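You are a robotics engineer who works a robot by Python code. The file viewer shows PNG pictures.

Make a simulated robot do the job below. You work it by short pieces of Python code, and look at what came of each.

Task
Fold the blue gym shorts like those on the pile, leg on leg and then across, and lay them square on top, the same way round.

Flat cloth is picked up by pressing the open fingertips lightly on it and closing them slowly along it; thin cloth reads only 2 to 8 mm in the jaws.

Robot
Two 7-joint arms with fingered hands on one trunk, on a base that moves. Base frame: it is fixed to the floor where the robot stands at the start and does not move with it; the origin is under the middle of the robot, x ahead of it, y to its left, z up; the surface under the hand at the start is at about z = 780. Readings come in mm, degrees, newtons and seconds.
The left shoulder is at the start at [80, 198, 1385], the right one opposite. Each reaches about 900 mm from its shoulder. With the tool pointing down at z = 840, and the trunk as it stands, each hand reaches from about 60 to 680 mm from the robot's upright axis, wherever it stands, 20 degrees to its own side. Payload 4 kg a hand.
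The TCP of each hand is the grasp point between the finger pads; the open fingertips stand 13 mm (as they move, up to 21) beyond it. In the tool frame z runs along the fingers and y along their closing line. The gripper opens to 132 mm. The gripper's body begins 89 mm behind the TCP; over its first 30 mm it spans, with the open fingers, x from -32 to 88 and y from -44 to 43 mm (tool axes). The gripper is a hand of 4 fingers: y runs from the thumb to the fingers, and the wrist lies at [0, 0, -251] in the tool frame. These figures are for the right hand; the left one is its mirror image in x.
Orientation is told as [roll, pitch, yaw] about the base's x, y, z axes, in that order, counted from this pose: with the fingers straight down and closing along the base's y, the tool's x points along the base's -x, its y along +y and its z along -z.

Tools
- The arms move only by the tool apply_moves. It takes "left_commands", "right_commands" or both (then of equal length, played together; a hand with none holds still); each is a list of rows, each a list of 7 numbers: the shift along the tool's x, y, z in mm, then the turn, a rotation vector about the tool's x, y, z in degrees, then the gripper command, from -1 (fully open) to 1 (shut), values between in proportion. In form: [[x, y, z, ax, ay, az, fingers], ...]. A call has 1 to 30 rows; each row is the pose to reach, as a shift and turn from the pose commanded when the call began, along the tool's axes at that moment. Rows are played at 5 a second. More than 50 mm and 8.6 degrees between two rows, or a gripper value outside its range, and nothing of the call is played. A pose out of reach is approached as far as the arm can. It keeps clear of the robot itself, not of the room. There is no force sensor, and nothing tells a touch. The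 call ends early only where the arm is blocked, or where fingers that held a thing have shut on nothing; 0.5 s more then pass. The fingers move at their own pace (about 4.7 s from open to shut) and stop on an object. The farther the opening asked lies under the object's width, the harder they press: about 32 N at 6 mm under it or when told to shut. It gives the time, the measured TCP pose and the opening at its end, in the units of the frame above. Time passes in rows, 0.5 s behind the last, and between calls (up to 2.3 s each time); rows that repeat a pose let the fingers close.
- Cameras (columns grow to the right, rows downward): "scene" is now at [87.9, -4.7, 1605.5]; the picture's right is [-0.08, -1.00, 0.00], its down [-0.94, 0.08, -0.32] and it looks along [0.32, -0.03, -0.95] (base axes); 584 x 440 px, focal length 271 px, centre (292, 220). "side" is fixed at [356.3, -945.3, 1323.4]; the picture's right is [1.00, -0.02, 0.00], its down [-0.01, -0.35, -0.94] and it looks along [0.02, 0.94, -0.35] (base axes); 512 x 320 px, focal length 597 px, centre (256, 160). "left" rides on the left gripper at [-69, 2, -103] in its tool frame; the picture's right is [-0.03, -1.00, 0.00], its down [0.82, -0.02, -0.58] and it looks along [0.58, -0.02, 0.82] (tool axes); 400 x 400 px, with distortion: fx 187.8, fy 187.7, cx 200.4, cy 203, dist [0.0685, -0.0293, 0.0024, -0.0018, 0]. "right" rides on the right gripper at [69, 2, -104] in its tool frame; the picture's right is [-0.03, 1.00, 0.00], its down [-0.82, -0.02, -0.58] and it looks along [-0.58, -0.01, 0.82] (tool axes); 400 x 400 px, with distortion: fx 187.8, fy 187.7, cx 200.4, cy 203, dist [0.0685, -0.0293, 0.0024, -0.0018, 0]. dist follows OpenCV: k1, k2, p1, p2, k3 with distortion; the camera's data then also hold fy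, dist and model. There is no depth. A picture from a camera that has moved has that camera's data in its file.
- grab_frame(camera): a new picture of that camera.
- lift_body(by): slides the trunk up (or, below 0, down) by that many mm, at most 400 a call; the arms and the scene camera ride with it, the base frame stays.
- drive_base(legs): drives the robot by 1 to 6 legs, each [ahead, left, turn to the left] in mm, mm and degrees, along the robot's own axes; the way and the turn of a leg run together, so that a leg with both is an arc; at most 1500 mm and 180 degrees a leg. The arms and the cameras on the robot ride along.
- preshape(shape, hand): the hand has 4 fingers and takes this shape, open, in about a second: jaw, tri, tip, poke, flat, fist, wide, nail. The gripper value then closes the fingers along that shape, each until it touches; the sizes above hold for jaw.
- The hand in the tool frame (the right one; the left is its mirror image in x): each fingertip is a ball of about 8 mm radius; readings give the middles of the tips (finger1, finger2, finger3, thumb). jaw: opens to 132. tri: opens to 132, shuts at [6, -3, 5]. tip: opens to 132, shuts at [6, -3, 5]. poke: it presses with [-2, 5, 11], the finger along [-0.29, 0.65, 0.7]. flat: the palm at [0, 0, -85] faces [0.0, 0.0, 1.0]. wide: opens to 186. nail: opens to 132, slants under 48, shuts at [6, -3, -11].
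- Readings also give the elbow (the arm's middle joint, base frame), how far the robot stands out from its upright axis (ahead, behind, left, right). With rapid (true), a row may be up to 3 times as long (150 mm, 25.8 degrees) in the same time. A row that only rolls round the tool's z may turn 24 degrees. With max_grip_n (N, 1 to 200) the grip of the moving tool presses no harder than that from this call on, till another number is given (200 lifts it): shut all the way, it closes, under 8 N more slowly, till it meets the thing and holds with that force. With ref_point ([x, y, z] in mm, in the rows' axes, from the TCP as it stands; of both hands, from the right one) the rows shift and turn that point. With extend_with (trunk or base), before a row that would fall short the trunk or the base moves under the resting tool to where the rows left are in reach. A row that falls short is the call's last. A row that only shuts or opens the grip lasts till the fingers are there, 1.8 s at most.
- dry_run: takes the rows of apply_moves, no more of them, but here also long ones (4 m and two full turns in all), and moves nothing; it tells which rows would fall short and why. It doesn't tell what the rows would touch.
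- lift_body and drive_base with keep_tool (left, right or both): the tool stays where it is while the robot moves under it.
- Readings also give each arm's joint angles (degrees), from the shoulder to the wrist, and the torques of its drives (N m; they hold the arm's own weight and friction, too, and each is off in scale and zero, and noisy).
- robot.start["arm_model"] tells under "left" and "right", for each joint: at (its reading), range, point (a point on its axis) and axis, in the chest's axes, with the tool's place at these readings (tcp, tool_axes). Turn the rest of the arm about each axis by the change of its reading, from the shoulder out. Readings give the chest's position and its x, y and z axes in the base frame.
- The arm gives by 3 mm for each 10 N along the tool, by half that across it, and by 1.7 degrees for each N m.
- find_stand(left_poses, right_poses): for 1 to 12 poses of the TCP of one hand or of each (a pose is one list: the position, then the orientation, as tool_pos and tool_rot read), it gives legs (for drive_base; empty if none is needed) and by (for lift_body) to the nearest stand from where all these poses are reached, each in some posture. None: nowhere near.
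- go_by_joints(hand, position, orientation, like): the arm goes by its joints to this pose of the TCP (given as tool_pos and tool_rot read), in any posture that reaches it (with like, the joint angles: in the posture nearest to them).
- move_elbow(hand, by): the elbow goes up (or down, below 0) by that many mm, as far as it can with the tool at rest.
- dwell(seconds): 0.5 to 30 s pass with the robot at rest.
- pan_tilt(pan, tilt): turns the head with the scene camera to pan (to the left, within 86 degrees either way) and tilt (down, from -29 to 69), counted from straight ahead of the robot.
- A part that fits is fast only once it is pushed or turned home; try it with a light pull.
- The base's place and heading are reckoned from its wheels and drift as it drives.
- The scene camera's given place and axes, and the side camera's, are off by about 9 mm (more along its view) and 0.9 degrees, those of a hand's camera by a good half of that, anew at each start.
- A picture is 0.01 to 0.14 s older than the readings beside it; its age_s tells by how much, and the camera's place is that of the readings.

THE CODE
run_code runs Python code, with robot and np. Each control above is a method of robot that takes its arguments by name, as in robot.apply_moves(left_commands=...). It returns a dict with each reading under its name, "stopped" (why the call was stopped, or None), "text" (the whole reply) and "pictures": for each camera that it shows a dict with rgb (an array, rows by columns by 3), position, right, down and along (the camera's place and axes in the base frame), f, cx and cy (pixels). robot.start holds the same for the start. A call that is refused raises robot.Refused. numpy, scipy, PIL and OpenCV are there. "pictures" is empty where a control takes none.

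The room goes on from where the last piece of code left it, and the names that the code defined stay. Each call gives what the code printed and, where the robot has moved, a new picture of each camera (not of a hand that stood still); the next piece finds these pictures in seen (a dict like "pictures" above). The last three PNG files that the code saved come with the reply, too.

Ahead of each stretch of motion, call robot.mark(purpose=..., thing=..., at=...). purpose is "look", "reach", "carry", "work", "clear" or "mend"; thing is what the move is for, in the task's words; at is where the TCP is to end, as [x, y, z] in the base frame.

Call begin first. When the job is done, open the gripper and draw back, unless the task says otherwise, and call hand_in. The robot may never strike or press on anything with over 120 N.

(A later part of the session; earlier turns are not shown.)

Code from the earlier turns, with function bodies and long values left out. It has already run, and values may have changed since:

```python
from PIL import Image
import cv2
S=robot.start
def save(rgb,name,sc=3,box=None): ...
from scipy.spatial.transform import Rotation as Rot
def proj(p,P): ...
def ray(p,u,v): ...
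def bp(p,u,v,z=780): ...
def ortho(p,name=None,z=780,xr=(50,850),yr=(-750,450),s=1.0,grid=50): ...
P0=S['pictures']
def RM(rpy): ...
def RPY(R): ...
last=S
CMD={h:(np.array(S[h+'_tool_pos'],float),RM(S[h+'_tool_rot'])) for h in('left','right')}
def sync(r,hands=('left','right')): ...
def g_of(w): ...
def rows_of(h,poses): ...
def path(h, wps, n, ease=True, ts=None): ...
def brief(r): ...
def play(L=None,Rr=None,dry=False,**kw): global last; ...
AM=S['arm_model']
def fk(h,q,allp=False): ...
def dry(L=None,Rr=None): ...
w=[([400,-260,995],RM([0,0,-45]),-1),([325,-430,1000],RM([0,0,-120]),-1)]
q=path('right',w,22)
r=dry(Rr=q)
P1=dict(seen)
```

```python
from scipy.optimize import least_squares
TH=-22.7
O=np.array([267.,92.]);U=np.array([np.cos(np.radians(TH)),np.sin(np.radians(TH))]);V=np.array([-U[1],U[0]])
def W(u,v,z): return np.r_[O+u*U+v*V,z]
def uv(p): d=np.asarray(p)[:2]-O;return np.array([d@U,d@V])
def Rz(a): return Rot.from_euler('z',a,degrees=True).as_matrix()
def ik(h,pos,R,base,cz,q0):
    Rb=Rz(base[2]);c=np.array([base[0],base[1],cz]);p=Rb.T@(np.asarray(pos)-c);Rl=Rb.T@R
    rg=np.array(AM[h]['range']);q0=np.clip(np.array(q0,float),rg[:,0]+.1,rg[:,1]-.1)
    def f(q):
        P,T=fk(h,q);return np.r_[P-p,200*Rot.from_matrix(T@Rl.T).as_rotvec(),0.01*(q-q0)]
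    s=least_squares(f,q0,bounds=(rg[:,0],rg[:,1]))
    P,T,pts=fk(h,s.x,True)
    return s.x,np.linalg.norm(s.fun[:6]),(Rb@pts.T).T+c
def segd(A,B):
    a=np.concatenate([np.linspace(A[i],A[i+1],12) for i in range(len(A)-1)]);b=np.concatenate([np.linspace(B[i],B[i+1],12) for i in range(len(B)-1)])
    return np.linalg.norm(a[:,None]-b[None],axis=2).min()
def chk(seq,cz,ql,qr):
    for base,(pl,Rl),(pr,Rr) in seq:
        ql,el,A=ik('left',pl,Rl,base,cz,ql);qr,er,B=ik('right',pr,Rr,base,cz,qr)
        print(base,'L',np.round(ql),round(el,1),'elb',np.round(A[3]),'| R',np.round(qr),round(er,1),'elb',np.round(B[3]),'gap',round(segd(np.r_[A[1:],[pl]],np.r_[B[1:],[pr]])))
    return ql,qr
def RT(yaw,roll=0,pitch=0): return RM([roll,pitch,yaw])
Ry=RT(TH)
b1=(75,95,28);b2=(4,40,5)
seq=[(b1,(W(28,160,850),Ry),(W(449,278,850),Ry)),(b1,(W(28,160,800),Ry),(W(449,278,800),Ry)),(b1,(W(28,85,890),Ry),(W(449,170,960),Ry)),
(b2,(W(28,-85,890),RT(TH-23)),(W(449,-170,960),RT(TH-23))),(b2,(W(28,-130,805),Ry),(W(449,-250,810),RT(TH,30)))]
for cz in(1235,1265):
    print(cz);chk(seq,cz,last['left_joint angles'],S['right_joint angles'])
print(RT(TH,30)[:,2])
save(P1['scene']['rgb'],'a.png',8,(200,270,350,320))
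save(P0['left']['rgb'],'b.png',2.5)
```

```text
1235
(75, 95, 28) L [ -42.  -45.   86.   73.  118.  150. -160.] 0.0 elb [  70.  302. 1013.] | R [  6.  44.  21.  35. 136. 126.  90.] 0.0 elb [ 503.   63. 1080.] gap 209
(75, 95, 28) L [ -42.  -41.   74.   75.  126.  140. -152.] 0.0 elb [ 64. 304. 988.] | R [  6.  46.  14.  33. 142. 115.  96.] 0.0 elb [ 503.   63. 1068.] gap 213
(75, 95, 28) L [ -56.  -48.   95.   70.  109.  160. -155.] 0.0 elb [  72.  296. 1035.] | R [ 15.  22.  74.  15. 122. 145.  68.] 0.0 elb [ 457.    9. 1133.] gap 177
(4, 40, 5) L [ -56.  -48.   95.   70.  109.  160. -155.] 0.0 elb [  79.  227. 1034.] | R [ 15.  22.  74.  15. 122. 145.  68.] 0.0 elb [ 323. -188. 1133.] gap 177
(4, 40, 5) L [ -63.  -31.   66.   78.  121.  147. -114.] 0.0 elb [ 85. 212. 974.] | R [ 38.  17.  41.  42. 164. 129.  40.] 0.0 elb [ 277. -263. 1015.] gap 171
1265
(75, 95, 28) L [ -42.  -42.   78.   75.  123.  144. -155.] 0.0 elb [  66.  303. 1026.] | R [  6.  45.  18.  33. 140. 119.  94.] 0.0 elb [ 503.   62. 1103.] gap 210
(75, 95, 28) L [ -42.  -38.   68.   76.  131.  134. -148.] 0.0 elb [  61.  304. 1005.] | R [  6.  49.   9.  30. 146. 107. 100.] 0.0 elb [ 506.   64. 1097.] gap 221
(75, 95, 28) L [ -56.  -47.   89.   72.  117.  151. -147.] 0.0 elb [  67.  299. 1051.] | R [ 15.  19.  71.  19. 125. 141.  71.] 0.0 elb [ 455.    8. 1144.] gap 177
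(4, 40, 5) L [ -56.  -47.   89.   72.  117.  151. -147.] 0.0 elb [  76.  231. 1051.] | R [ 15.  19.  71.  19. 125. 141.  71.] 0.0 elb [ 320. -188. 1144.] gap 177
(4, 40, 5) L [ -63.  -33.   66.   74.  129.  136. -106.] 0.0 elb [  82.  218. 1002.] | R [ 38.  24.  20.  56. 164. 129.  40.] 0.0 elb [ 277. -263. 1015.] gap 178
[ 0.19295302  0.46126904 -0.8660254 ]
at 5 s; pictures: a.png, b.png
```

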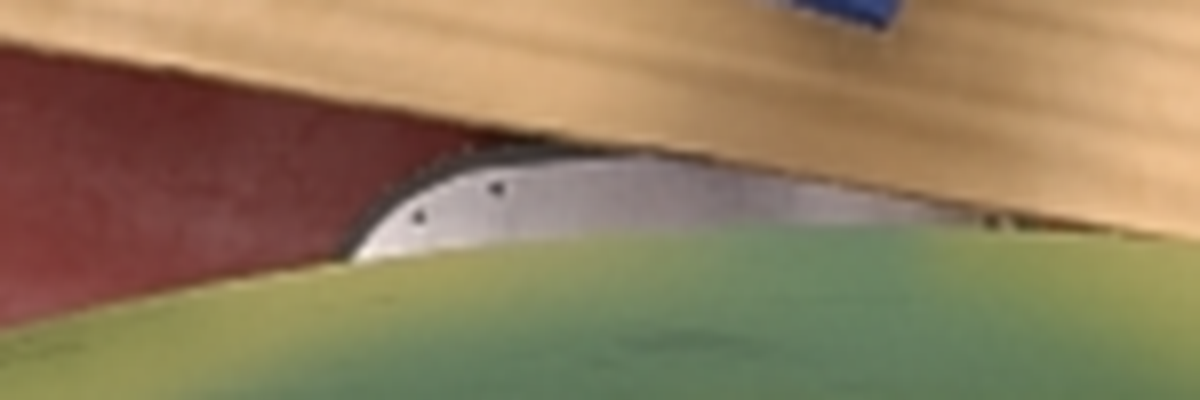

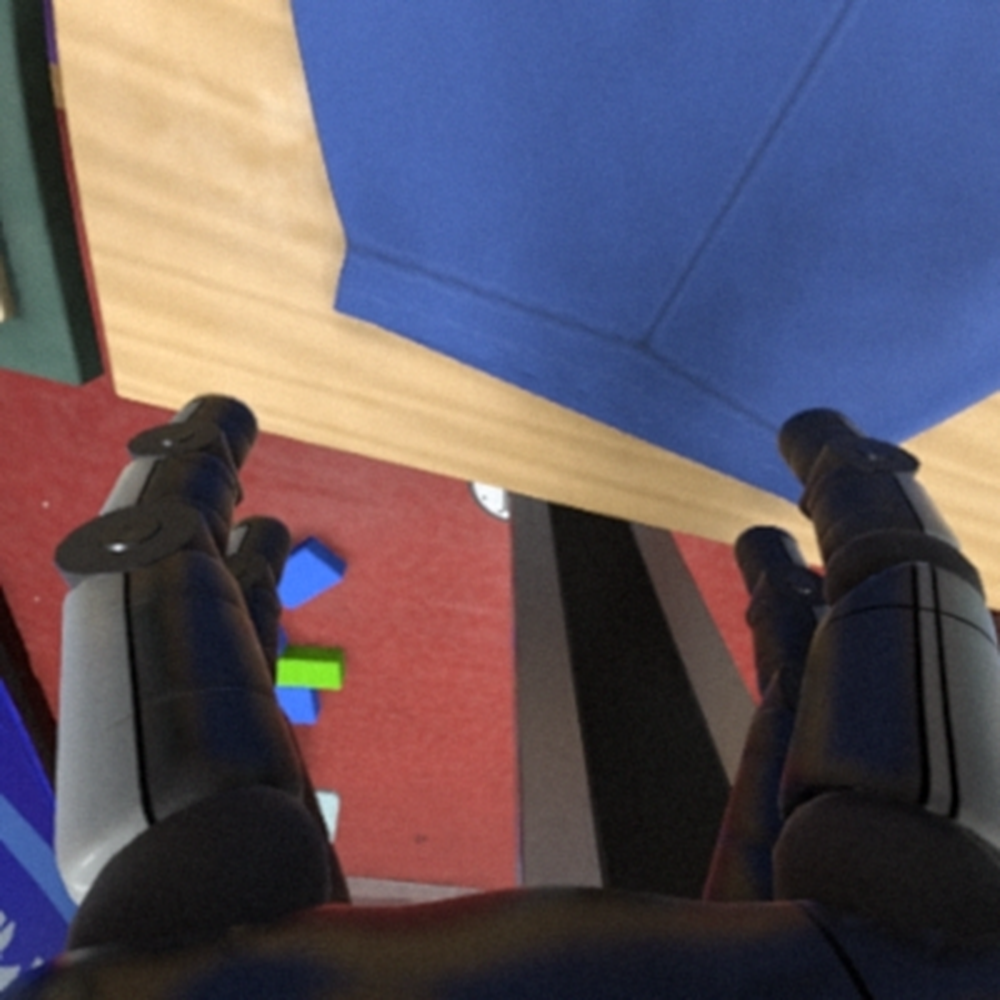

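```python
lf=P0['left'];sd=P0['side']
# vertical edges: direction in plan from each camera
def bearing(p,u,v):
    d=ray(p,u,v);return np.degrees(np.arctan2(d[1],d[0])),d
for nm,pts in dict(gl=[(204.5,200),(208,352)],bl=[(220,203),(241,353)],br=[(253,210),(291,320)],gr=[(269,214),(302,280)]).items():
    for u,v in pts:
        b,d=bearing(lf,u,v);print(nm,round(b,1),[np.round(lf['position']+d*(x-423)/d[0]) for x in(0,-60,-120)])
save(sd['rgb'],'a.png',5,(0,60,120,320))
for u,v in[(17,130),(5,135),(42,319),(29,319)]:
    b,d=bearing(sd,u,v);print(round(b,1),[np.round(sd['position']+d*(y+945.3)/d[1]) for y in(-140,-60,0,60,140)])
```

```text
gl -176.5 [array([  0., 136., 499.]), array([-60., 132., 411.]), array([-120.,  129.,  324.])]
gl -176.7 [array([  0., 138., 984.]), array([-60., 134., 966.]), array([-120.,  131.,  947.])]
bl -168.5 [array([  0.,  76., 517.]), array([-60.,  64., 433.]), array([-120.,   51.,  348.])]
bl -168.8 [array([  0.,  78., 985.]), array([-60.,  66., 966.]), array([-120.,   54.,  948.])]
br -154.1 [array([  0., -43., 558.]), array([-60., -73., 479.]), array([-120., -102.,  400.])]
br -155.0 [array([  0., -35., 928.]), array([-60., -63., 902.]), array([-120.,  -91.,  876.])]
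gr -148.6 [array([  0., -96., 579.]), array([ -60., -133.,  504.]), array([-120., -169.,  428.])]
gr -148.4 [array([  0., -99., 838.]), array([ -60., -136.,  798.]), array([-120., -173.,  759.])]
111.7 [array([  36., -140., 1069.]), array([   4.,  -60., 1043.]), array([ -19.,    0., 1024.]), array([ -43.,   60., 1005.]), array([-75., 140., 980.])]
112.8 [array([  18., -140., 1061.]), array([ -15.,  -60., 1035.]), array([ -40.,    0., 1016.]), array([-66.,  60., 996.]), array([-99., 140., 970.])]
112.0 [array([  32., -140.,  754.]), array([ -1., -60., 697.]), array([-25.,   0., 655.]), array([-49.,  60., 612.]), array([-81., 140., 556.])]
113.2 [array([  11., -140.,  754.]), array([-23., -60., 698.]), array([-49.,   0., 655.]), array([-75.,  60., 613.]), array([-109.,  140.,  556.])]
at 5 s; pictures: a.png
```

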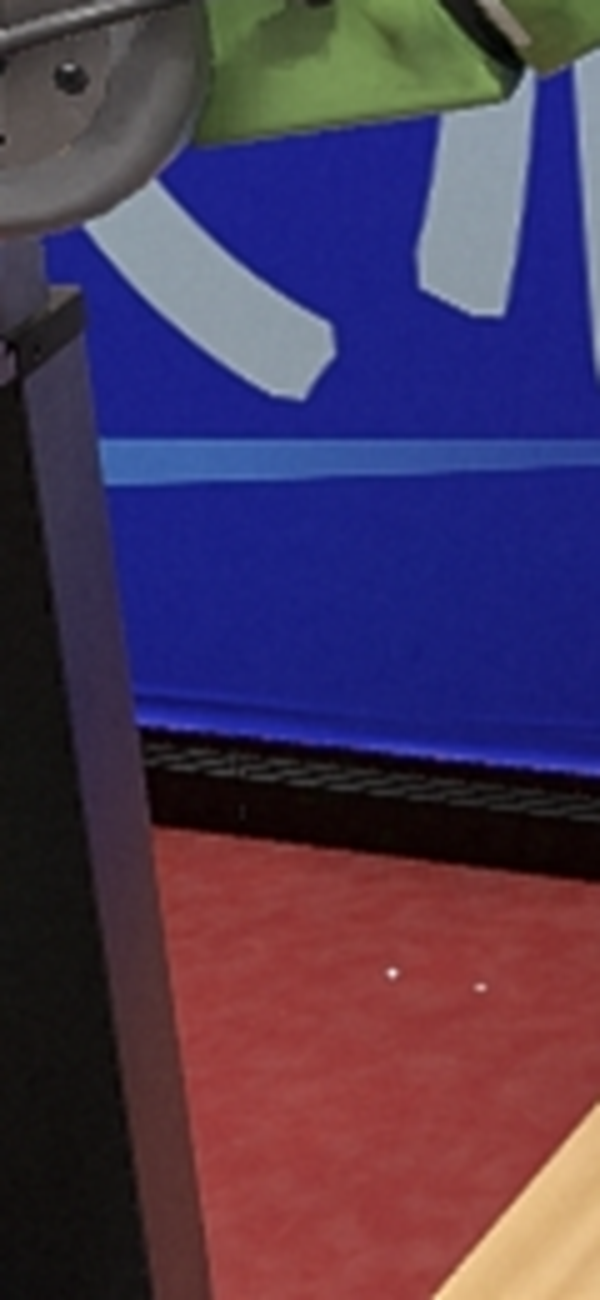

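```python
robot.mark(purpose='reach',thing='left leg of the blue gym shorts',at=list(W(449,278,800).round()))
r=robot.drive_base(legs=[[88,72,28]]);last=r;brief(r);print(r['text'][:400]);sync(r)
```

```text
t 7.8 stopped None
left [302.9, 398.4, 1010.3] [0.0, 0.2, 28.2] w 132.0 elbow [29.0, 295.0, 1166.0] q [-7.7, -54.1, 86.1, 83.1, 114.5, 154.3, -147.8]
   tips [[-17.5, 73.8, 4.4], [18.9, 73.5, 4.7], [18.0, -74.5, 5.4], [-18.0, -74.2, 5.2]] tq [-0.57, 2.18, 9.23, 6.5, 0.03, -0.04, -0.09]
right [557.6, -134.6, 1000.8] [0.0, 0.1, -91.7] w 132.0 elbow [280.0, -61.0, 1139.0] q [43.7, -30.9, 71.5, 77.7, 104.9, 165.0, 91.2]
   tips [[17.7, 74.3, 4.8], [-18.1, 75.0, 4.3], [-17.2, -74.1, 5.4], [18.4, -74.2, 5.4]] tq [-0.29, 4.51, 12.37, 6.7, -0.07, 0.1, -0.01]
base [70.4, 88.3, 28.2] chest [69.3, 90.3, 1387.3]
t: 7.8
left_tool_pos: [302.9, 398.4, 1010.3]
left_tool_rot: [0.0, 0.2, 28.2]
left_width: 132.0
left_shape: jaw
left_fingertips: [[-17.5, 73.8, 4.4], [18.9, 73.5, 4.7], [18.0, -74.5, 5.4], [-18.0, -74.2, 5.2]]
left_joint angles: [-7.7, -54.1, 86.1, 83.1, 114.5, 154.3, -147.8]
left_joint torques: [-0.57, 2.18, 9.23, 6.5, 0.03, -0.04, -0.09]
left_elbow: [29.0, 295.0, 1166.0]
right_tool_pos: [557.6, -
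at 8 s; pictures: scene, right, left, side
```

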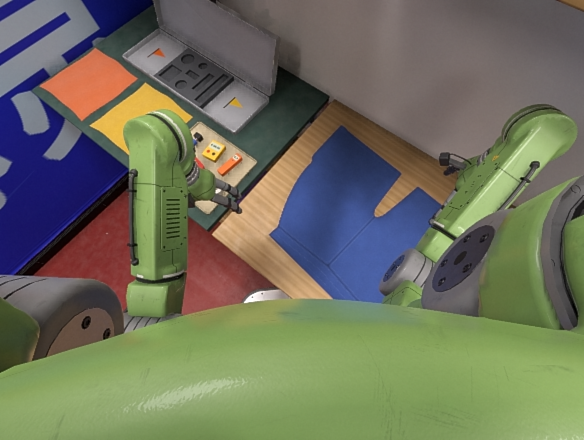

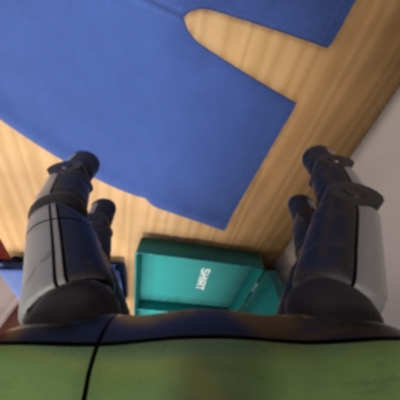

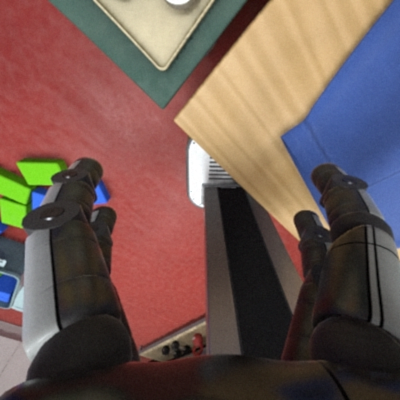

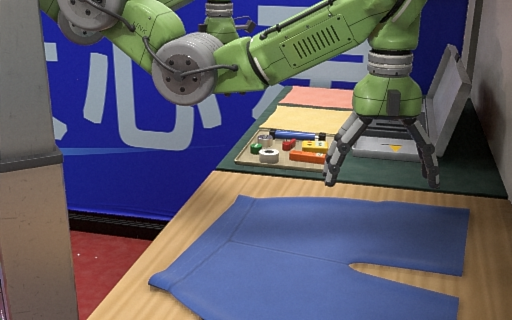

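```python
P2=dict(seen)
def ouv(p,name=None,z=783,ur=(-100,620),vr=(-420,400),s=1.3,grid=50,pts=None):
    us=np.arange(ur[1],ur[0],-1/s);vs=np.arange(vr[1],vr[0],-1/s)
    A,B=np.meshgrid(us,vs,indexing='ij')
    XY=O+A[...,None]*U+B[...,None]*V
    q=proj(p,np.concatenate([XY,np.full_like(A,z)[...,None]],-1)).astype(np.float32)
    im=np.ascontiguousarray(cv2.remap(np.asarray(p['rgb']).astype(np.uint8),q[...,0],q[...,1],cv2.INTER_CUBIC))
    if grid:
        ov=im.copy()
        gu=range(int(np.ceil(ur[0]/grid))*grid,int(ur[1]),grid);gv=range(int(np.ceil(vr[0]/grid))*grid,int(vr[1]),grid)
        for x in gu: r=int(round((ur[1]-x)*s));cv2.line(ov,(0,r),(im.shape[1],r),(255,255,255),1)
        for y in gv: c=int(round((vr[1]-y)*s));cv2.line(ov,(c,0),(c,im.shape[0]),(255,255,255),1)
        im=cv2.addWeighted(im,0.8,ov,0.2,0)
        for x in gu: cv2.putText(im,str(x),(2,int(round((ur[1]-x)*s))-2),0,0.4,(255,255,0),1)
        for y in gv: cv2.putText(im,str(y),(int(round((vr[1]-y)*s))+2,12),0,0.4,(255,255,0),1)
    if pts is not None:
        pp=np.array([[(vr[1]-b)*s,(ur[1]-a)*s] for a,b in pts]).round().astype(np.int32)
        cv2.polylines(im,[pp],True,(255,60,60),1,cv2.LINE_AA)
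    if name: Image.fromarray(im).save(name)
    return im
ouv(P2['scene'],'a.png');ouv(P2['right'],'b.png');ouv(P2['left'],'c.png')
```

```text
at 8 s; pictures: a.png, b.png, c.png
```

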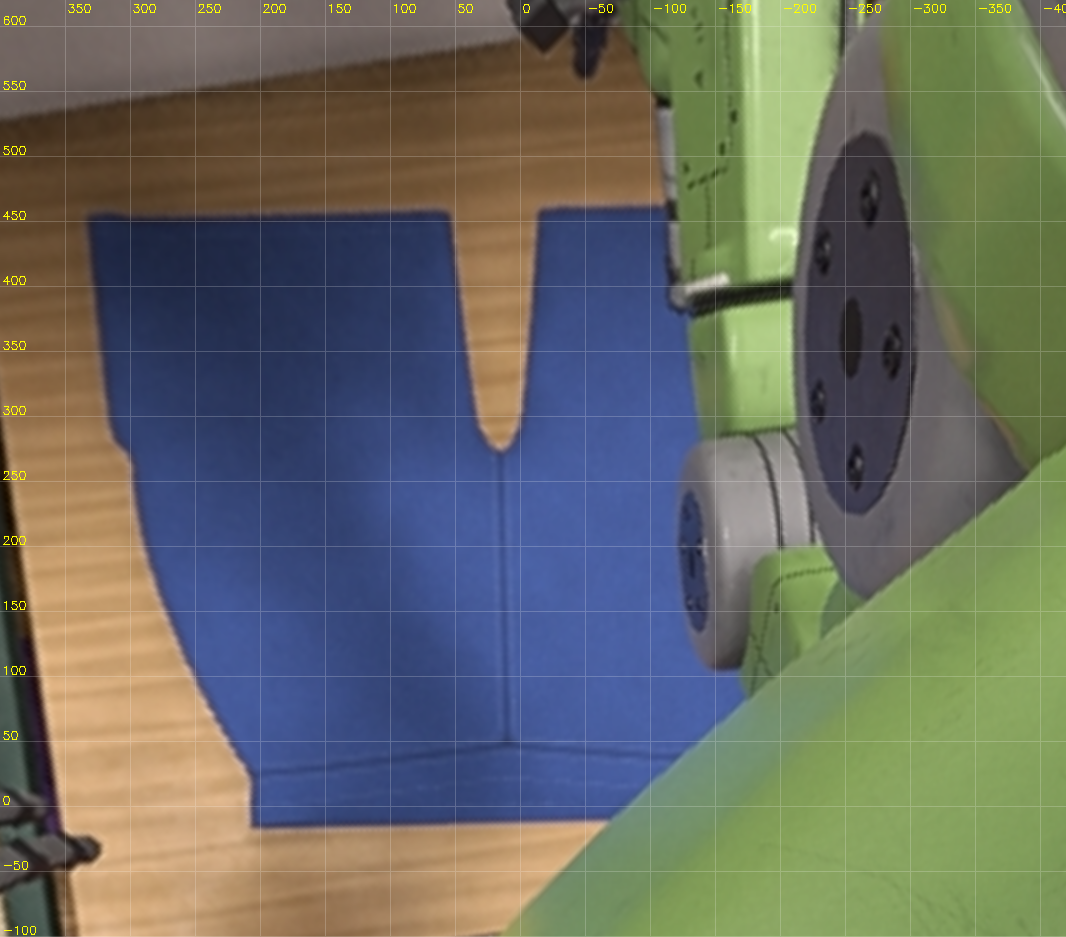

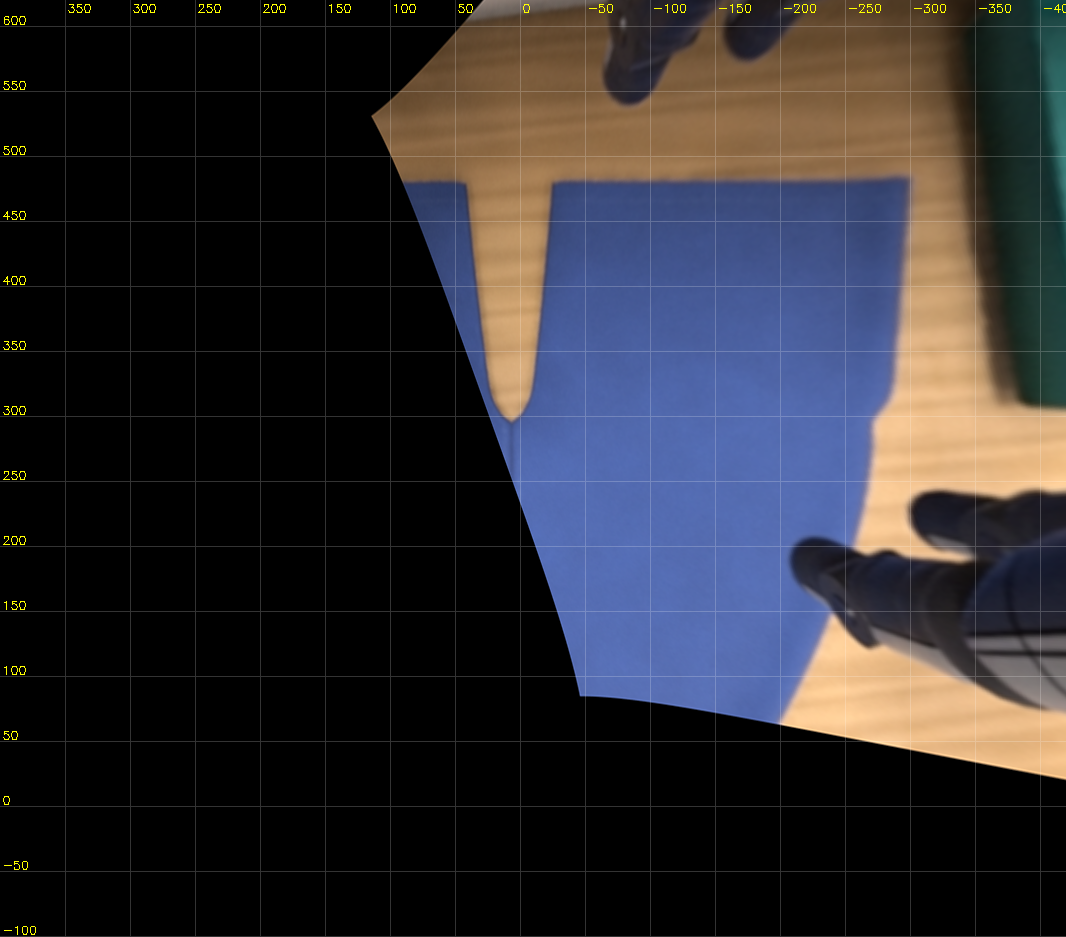

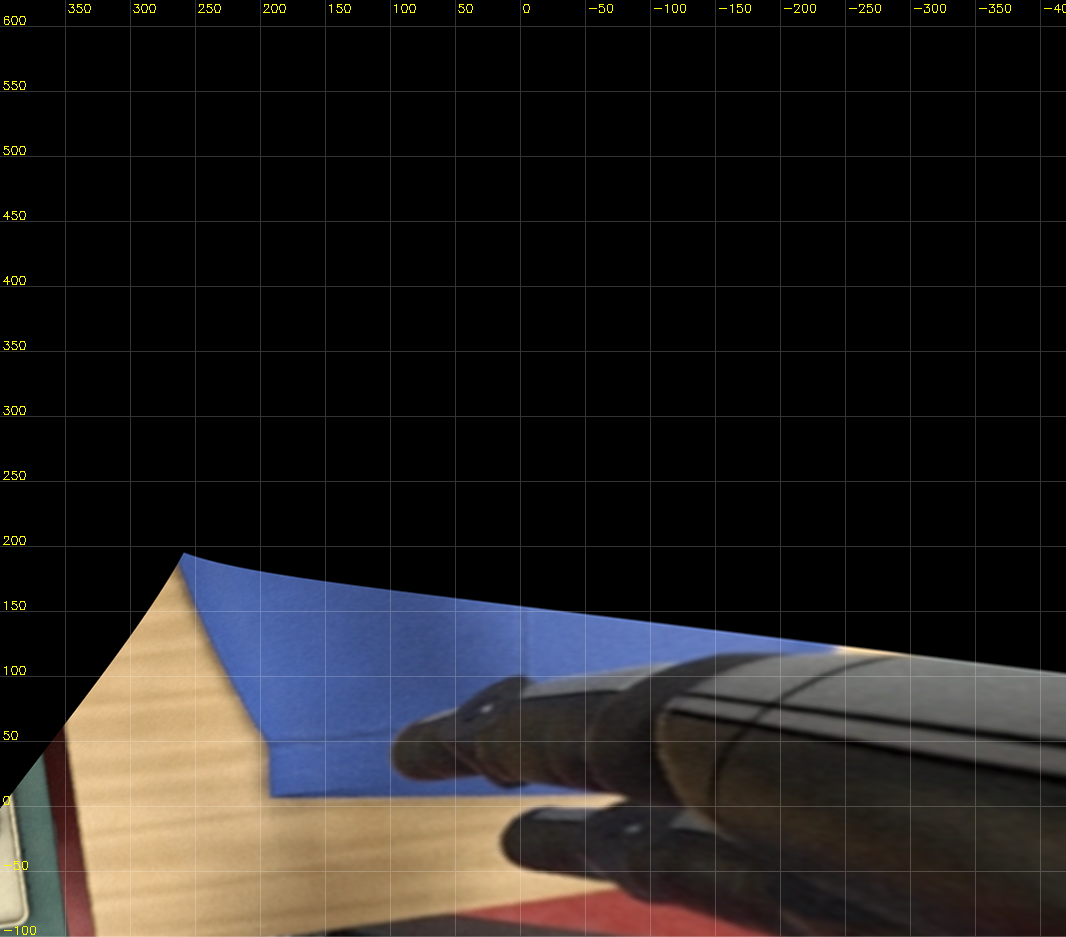

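```python
g56=g_of(56)
L=path('left',[(W(32,160,990),RT(TH),g56)],18)
Rr=path('right',[(W(447,274,990),RT(TH+3),g56)],18)
r=dry(L,Rr)
if 'every row is in reach' in r['text']:
    robot.mark(purpose='reach',thing='left leg of the blue gym shorts: waist corner and hem corner',at=list(W(447,274,860).round()))
    r=play(L,Rr)
    r=robot.lift_body(by=-130);last=r;brief(r);sync(r)
```

```text
every row is in reach
t 12.6 stopped None
left [357.1, 226.4, 990.7] [0.3, 0.1, -22.8] w 55.9 elbow [66.0, 295.0, 1162.0] q [-42.1, -42.5, 82.7, 71.9, 120.7, 146.5, -158.0]
   tips [[-17.4, 36.2, 5.0], [18.3, 35.8, 5.0], [17.8, -35.8, 5.0], [-17.8, -36.1, 5.5]] tq [-0.84, 4.2, 9.84, 6.75, -0.07, -0.05, -0.09]
right [785.2, 171.0, 989.6] [0.0, -0.2, -19.7] w 55.0 elbow [496.0, 57.0, 1227.0] q [6.7, 44.7, 18.4, 36.4, 137.1, 123.3, 88.4]
   tips [[18.5, 36.2, 5.4], [-18.3, 35.3, 5.3], [-18.2, -36.1, 4.9], [17.9, -35.7, 5.8]] tq [-0.32, 16.25, 14.18, 7.29, -0.08, 0.21, -0.04]
base [70.4, 88.3, 28.2] chest [70.9, 89.8, 1390.3]
t 14.6 stopped None
left [357.2, 226.4, 860.7] [0.3, 0.1, -22.7] w 55.9 elbow [67.0, 295.0, 1030.9] q [-42.1, -42.2, 82.4, 72.1, 120.4, 146.8, -158.3]
   tips [[-17.4, 36.2, 5.0], [18.3, 35.8, 5.0], [17.8, -35.8, 5.0], [-17.8, -36.1, 5.5]] tq [-0.64, 4.61, 9.46, 6.46, 0.01, -0.16, -0.08]
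right [785.9, 171.2, 860.6] [0.0, -0.2, -19.7] w 55.0 elbow [497.0, 58.0, 1098.0] q [6.7, 45.3, 17.8, 36.7, 136.9, 123.5, 88.4]
   tips [[18.5, 36.2, 5.4], [-18.3, 35.3, 5.3], [-18.2, -36.1, 4.9], [17.9, -35.7, 5.8]] tq [-0.56, 17.11, 13.86, 6.96, -0.04, 0.14, -0.03]
base [70.4, 88.3, 28.2] chest [70.7, 89.7, 1260.0]
at 15 s; pictures: scene, right, left, side
```

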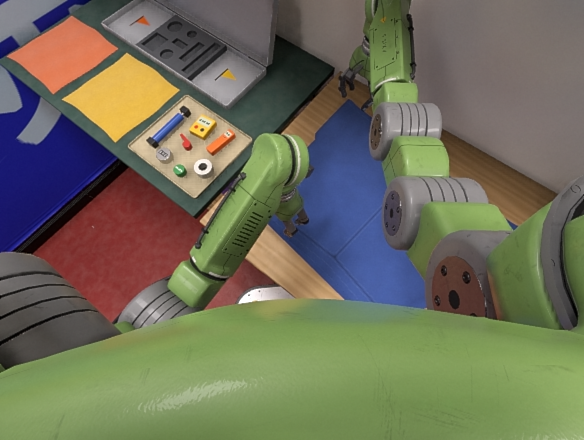

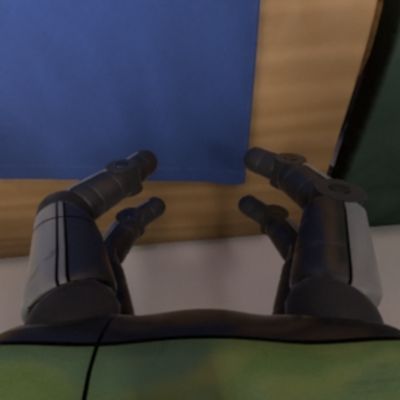

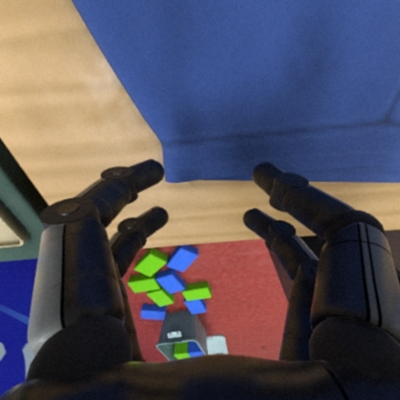

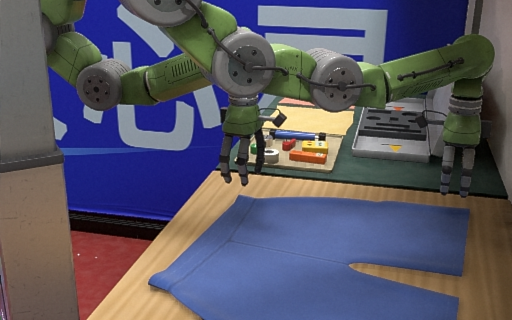

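```python
P3=dict(seen);r3=last
def tipsW(r,h): return np.array(r[h+'_tool_pos'])+np.array(r[h+'_fingertips'])@RM(r[h+'_tool_rot']).T
def overlay(p,r,h,box=(60,120,340,260),sc=5):
    im=np.array(Image.fromarray(p['rgb']).crop(box).resize(((box[2]-box[0])*sc,(box[3]-box[1])*sc),Image.BICUBIC))
    im=(255*(im/255.)**0.6).astype(np.uint8)
    for t in tipsW(r,h):
        d=t-p['position'];d/=np.linalg.norm(d);a=np.cross(d,[1,0,0]);a/=np.linalg.norm(a);b=np.cross(d,a)
        c=proj(p,[t+8*(np.cos(x)*a+np.sin(x)*b) for x in np.linspace(0,6.28,30)])
        cv2.polylines(im,[((c-box[:2])*sc).round().astype(np.int32)],True,(255,255,0),1,cv2.LINE_AA)
    return im
Image.fromarray(np.vstack([overlay(P3['right'],r3,'right'),overlay(P3['left'],r3,'left')])).save('a.png')
Image.fromarray(np.hstack([ouv(P3['right'],ur=(340,540),vr=(180,380),s=3,grid=20),ouv(P3['left'],ur=(-40,160),vr=(70,270),s=3,grid=20)])).save('b.png')
for h in('left','right'): print([uv(t).round(1) for t in tipsW(r3,h)])
```

```text
[array([ 48.7, 195. ]), array([ 13. , 194.6]), array([ 13.5, 123. ]), array([ 49.1, 122.7])]
[array([427.8, 308.5]), array([464.6, 309.5]), array([468.2, 238.2]), array([432.2, 236.7])]
at 15 s; pictures: a.png, b.png
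```

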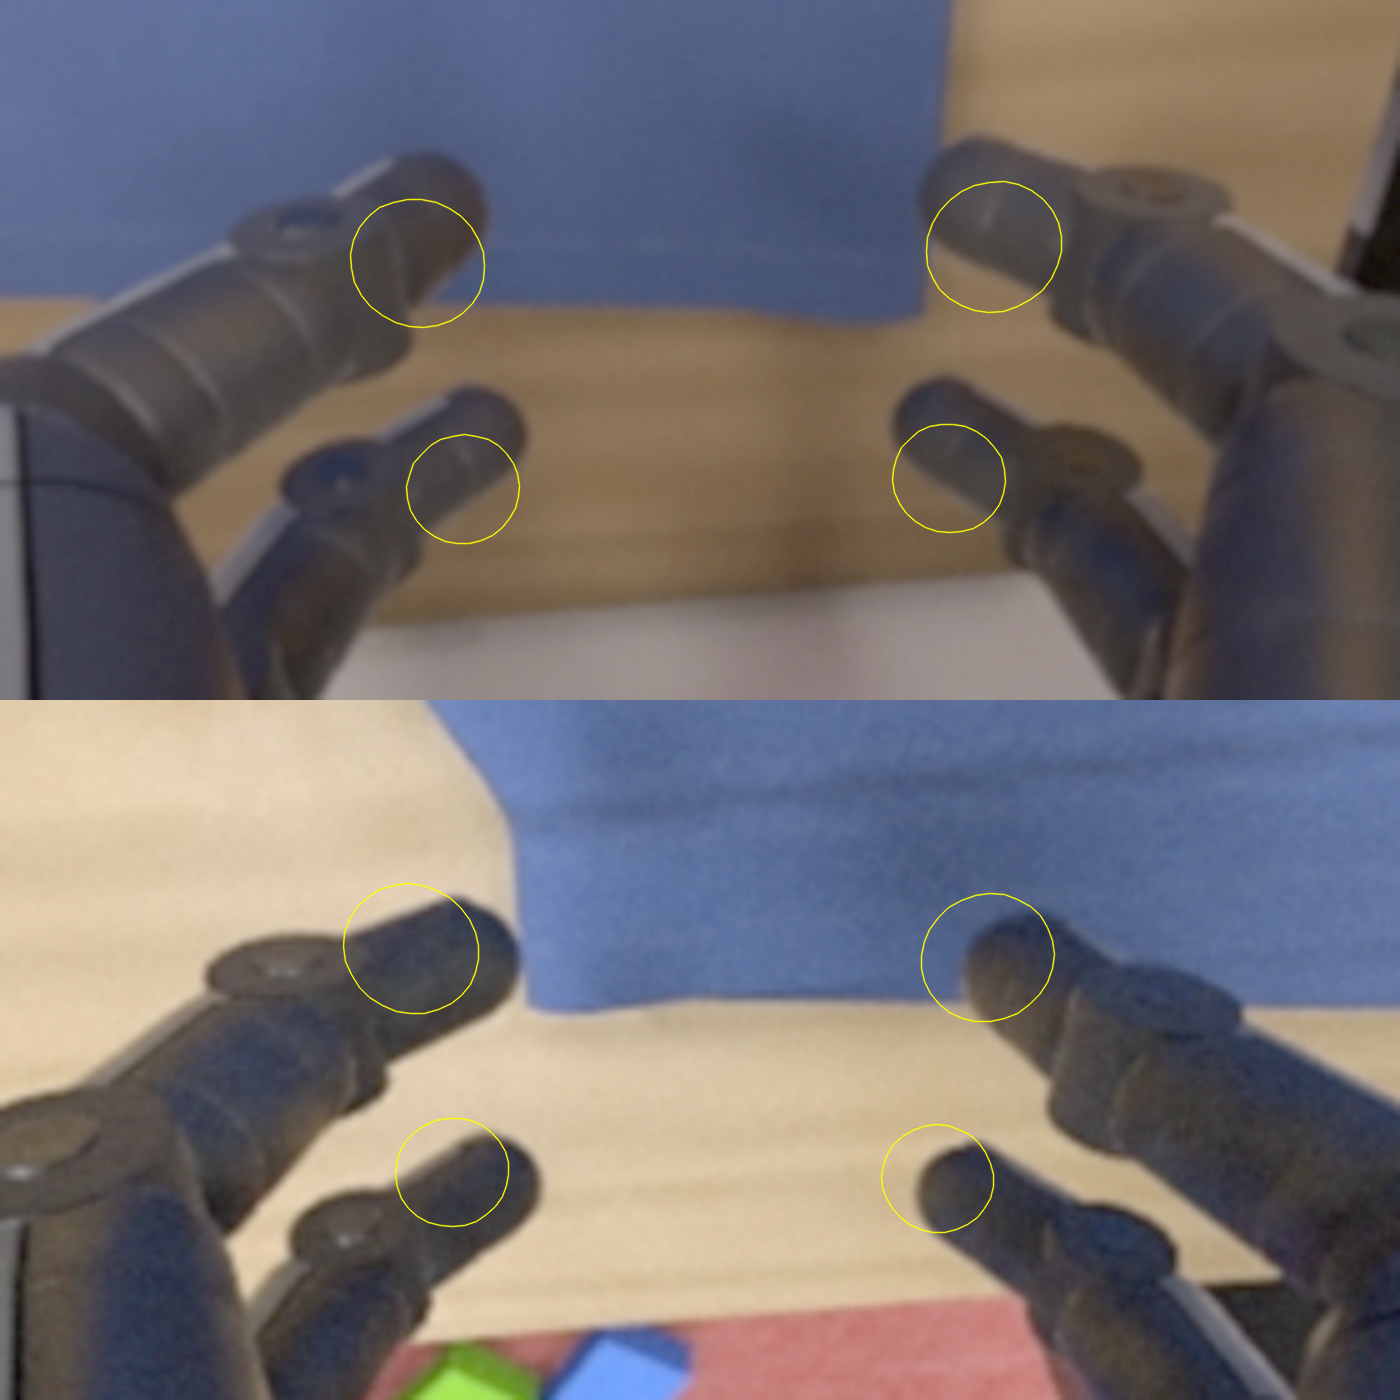

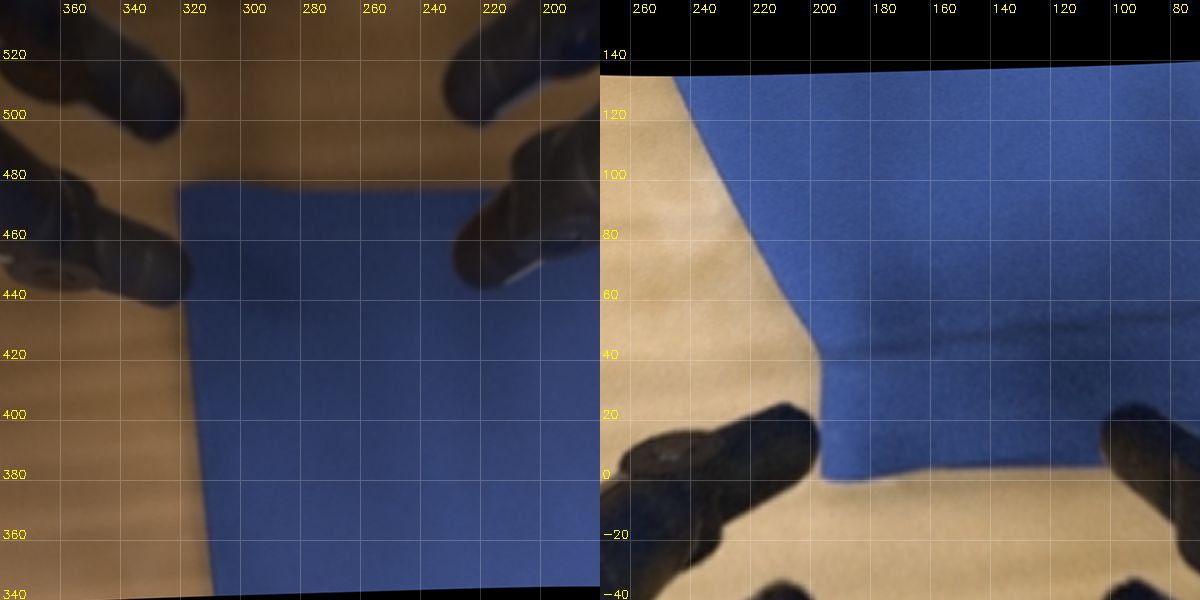

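```python
def adj(p,x):
    q=dict(p);M=np.stack([p['right'],p['down'],p['along']],1)
    q['position']=p['position']+M@x[:3];M2=M@Rot.from_rotvec(np.radians(x[3:6])).as_matrix()
    q['right'],q['down'],q['along']=M2.T;return q
obs={'right':np.array([(422,216),(471,440),(986,200),(948,431)])/5+[60,120],
     'left':(np.array([(454,962),(1031,977),(485,1190),(974,1198)])-[0,700])/5+[60,120]}
CAL={}
for h in obs:
    T=tipsW(r3,h);pr=proj(P3[h],T);idx=[np.argmin(np.linalg.norm(pr-o,axis=1)) for o in obs[h]]
    s=least_squares(lambda x:np.r_[(proj(adj(P3[h],x),T[idx])-obs[h]).ravel()/0.7,x[:3]/4,x[3:]/0.35],np.zeros(6))
    CAL[h]=s.x;print(h,s.x.round(2),s.fun[:8].round(1))
def C(P,h): return adj(P[h],CAL[h]) if h in CAL else P[h]
Image.fromarray(np.hstack([ouv(C(P3,'right'),ur=(340,540),vr=(180,380),s=3,grid=20),ouv(C(P3,'left'),ur=(-40,160),vr=(70,270),s=3,grid=20)])).save('b.png')
Image.fromarray(np.hstack([ouv(C(P0,'left'),ur=(-100,160),vr=(-50,370),s=1.5,grid=20),ouv(C(P2,'left'),ur=(-100,160),vr=(-50,370),s=1.5,grid=20)])).save('a.png')
Image.fromarray(np.hstack([ouv(C(P0,'right'),ur=(250,520),vr=(-340,80),s=1.5,grid=20),ouv(C(P2,'right'),ur=(250,520),vr=(-340,80),s=1.5,grid=20)])).save('c.png')
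```

```text
right [ 0.11  6.2  -2.31 -0.19 -0.11  0.05] [ 0.8 -0.3 -0.6  0.9  0.5 -0.6 -0.9  0.3]
left [-5.14 -2.1   1.44  0.14 -0.02 -0.24] [-0.5  1.1  0.1 -0.2  0.2 -0.6  0.1 -0.4]
at 15 s; pictures: b.png, a.png, c.png
```

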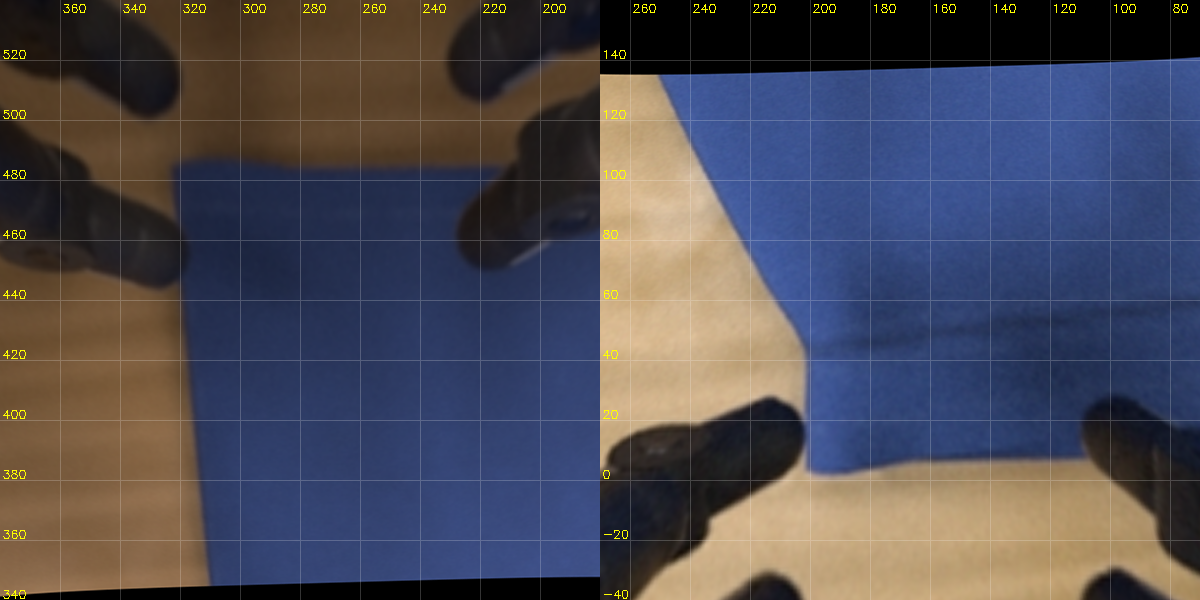

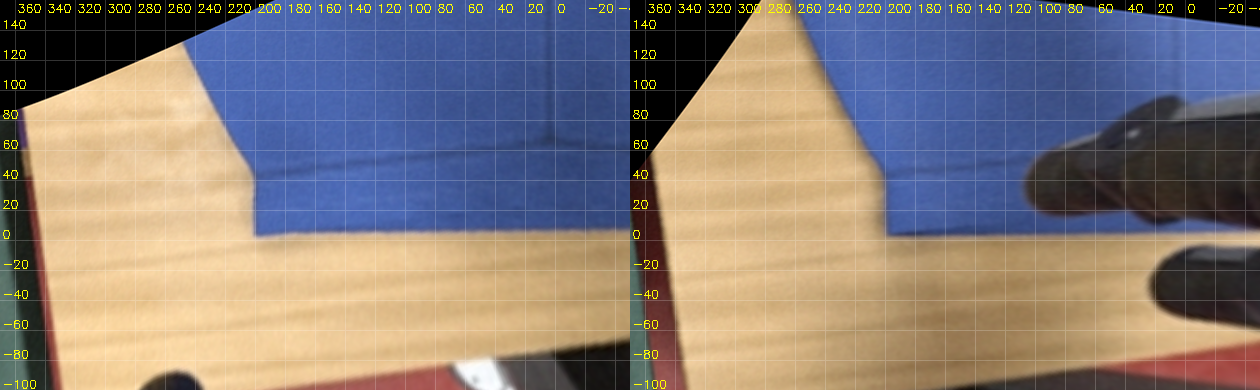

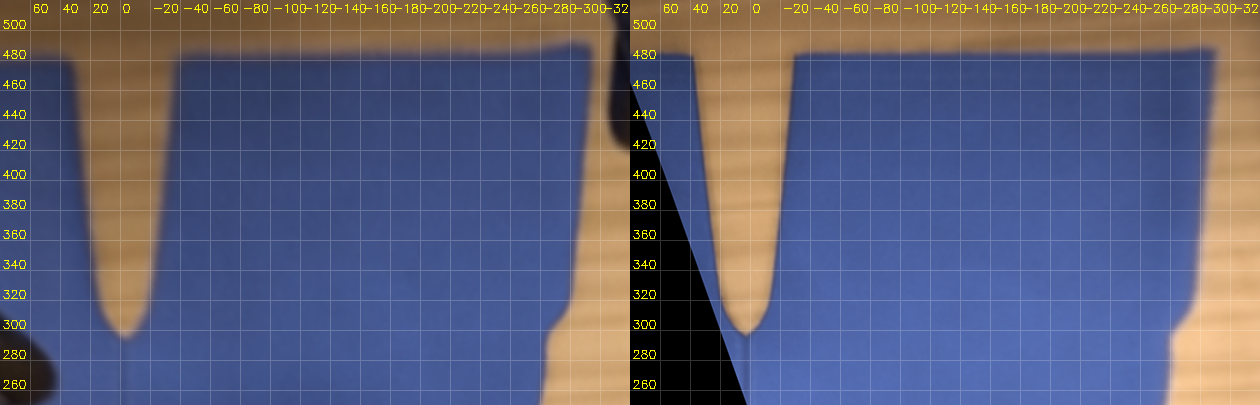

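```python
L=path('left',[(W(35,174,815),RT(TH+4),g56),(W(35,174,792.5),RT(TH+4),g56)],9,ts=[0,0.55,1])
Rr=path('right',[(W(455,288,815),RT(TH+4),g56),(W(455,288,792.5),RT(TH+4),g56)],9,ts=[0,0.55,1])
r=dry(L,Rr)
if 'every row is in reach' in r['text']:
    robot.mark(purpose='reach',thing='left leg of the blue gym shorts: waist corner and hem corner',at=list(W(455,288,792).round()))
    r=play(L,Rr)
    for h in('left','right'): print(h,np.array(r[h+'_tool_pos'])-CMD[h][0],tipsW(r,h)[:,2])
```

```text
every row is in reach
t 16.9 stopped None
left [366.4, 238.3, 795.1] [-0.7, -0.2, -18.7] w 56.1 elbow [66.0, 297.0, 1007.0] q [-38.9, -37.7, 72.0, 69.9, 132.9, 131.1, -145.8]
   tips [[-17.4, 36.2, 5.0], [18.3, 35.8, 5.0], [17.8, -35.8, 5.0], [-17.8, -36.1, 5.5]] tq [-0.33, 3.64, 8.06, 5.01, -0.21, -0.29, -0.11]
right [797.9, 182.6, 795.2] [-0.3, -0.1, -18.7] w 55.4 elbow [524.0, 72.0, 1137.0] q [6.1, 64.2, -2.5, 18.1, 150.8, 95.6, 102.1]
   tips [[18.5, 36.2, 5.4], [-18.3, 35.3, 5.3], [-18.2, -36.1, 4.9], [17.9, -35.7, 5.8]] tq [-1.1, 15.2, 10.9, 4.86, 0.27, 0.02, 0.01]
base [70.4, 88.3, 28.2] chest [69.4, 89.5, 1258.2]
left [-0.0364845  -0.71491608  2.6       ] [789.71888821 789.59915872 790.47563598 790.10360861]
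right [0.00422911 0.49627949 2.7       ] [789.57825207 789.74719099 790.52085761 789.55577059]
at 17 s; pictures: scene, right, left, side
```

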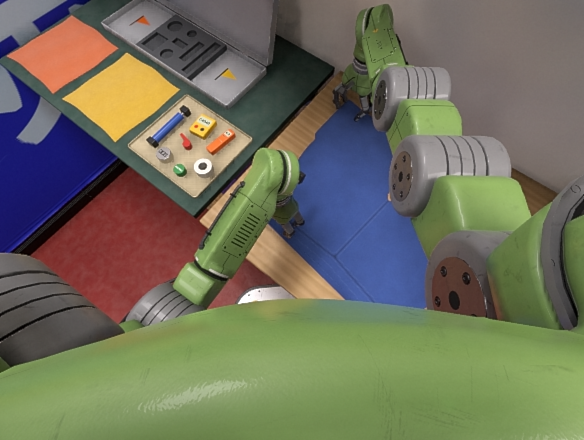

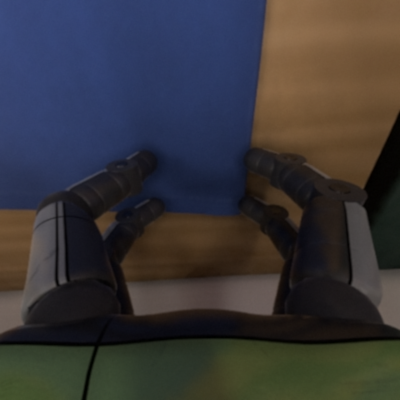

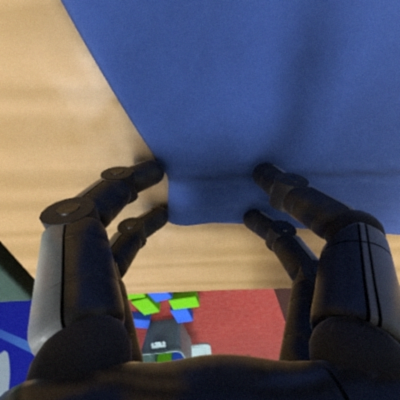

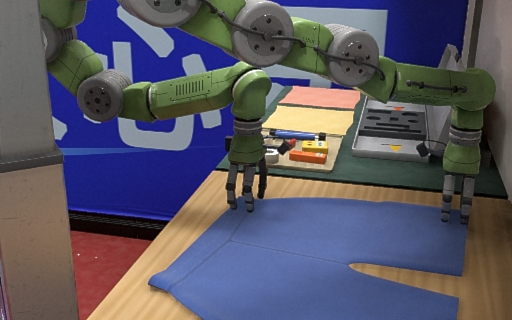

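```python
def closing(h,dirv,w0=56,shift=25,dz=0,hold=3):
    p0,R=CMD[h];ws=list(np.arange(w0-5,13,-5.))+[0]*(2+hold);out=[];n=len(ws)-hold
    for i,w in enumerate(ws):
        f=min(1,(i+1)/n)
        out.append((p0+np.asarray(dirv)*shift*f+[0,0,dz*f],R,g_of(w)))
    return out
dv=-RT(TH+4)[:,1]
L=closing('left',dv);Rr=closing('right',dv)
robot.mark(purpose='work',thing='pinch the side edge of the left leg of the shorts',at=list(Rr[-1][0].round()))
r=play(L,Rr)
```

```text
t 19.8 stopped None
left [358.4, 215.6, 793.0] [-0.4, -0.1, -18.7] w 16.9 elbow [62.0, 296.0, 1005.0] q [-43.3, -38.0, 71.2, 71.1, 132.6, 131.2, -141.4]
   tips [[-18.4, 7.7, 1.6], [17.7, 9.7, 1.5], [17.8, -8.6, 0.8], [-19.2, -9.9, 1.8]] tq [-0.83, 4.12, 8.57, 5.9, 0.28, 0.08, -0.13]
right [789.1, 159.0, 792.5] [-0.2, 0.1, -18.7] w 15.6 elbow [503.0, 53.0, 1092.0] q [8.0, 49.0, 9.9, 29.2, 146.0, 106.8, 95.1]
   tips [[18.0, 7.1, 1.1], [-18.1, 8.8, 1.9], [-18.9, -7.3, 1.0], [19.3, -9.6, 1.6]] tq [-0.11, 16.25, 12.85, 6.44, -0.23, -0.04, -0.02]
base [70.4, 88.3, 28.2] chest [70.1, 89.7, 1257.8]
at 20 s; pictures: scene, right, left, side
```

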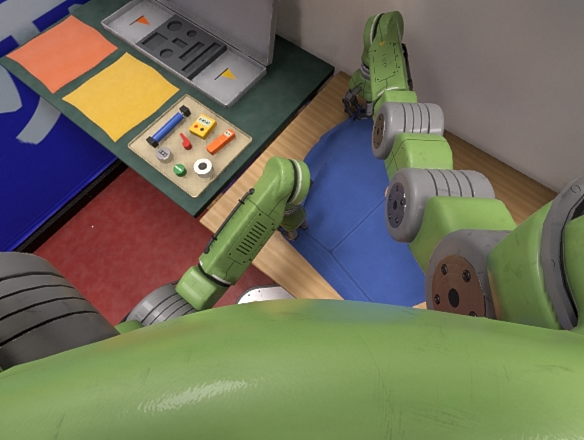

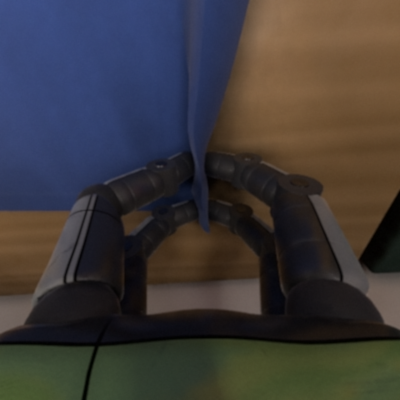

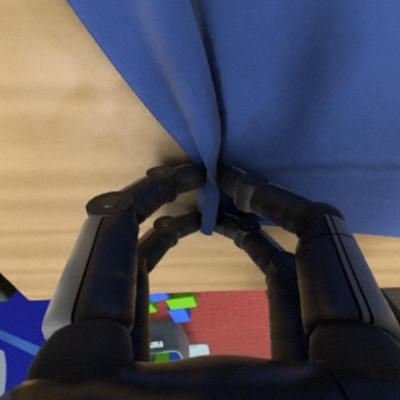

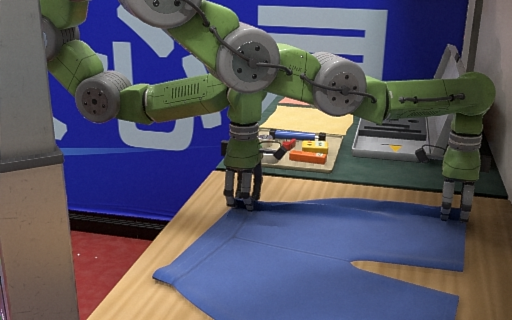

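```python
P4=dict(seen)
Image.fromarray(np.hstack([ouv(P0['side'],ur=(-60,540),vr=(-230,370),s=1.2),ouv(P4['side'],ur=(-60,540),vr=(-230,370),s=1.2)])).save('a.png')
Image.fromarray(np.hstack([np.array(Image.fromarray(P4[h]['rgb']).crop((100,0,300,260)).resize((700,910),Image.BICUBIC)) for h in('left','right')])).save('b.png')
for h in('left','right'): print(uv(last[h+'_tool_pos']))
```

```text
[ 36.62199455 149.29752013]
[455.80143167 263.29159669]
at 20 s; pictures: a.png, b.png
```

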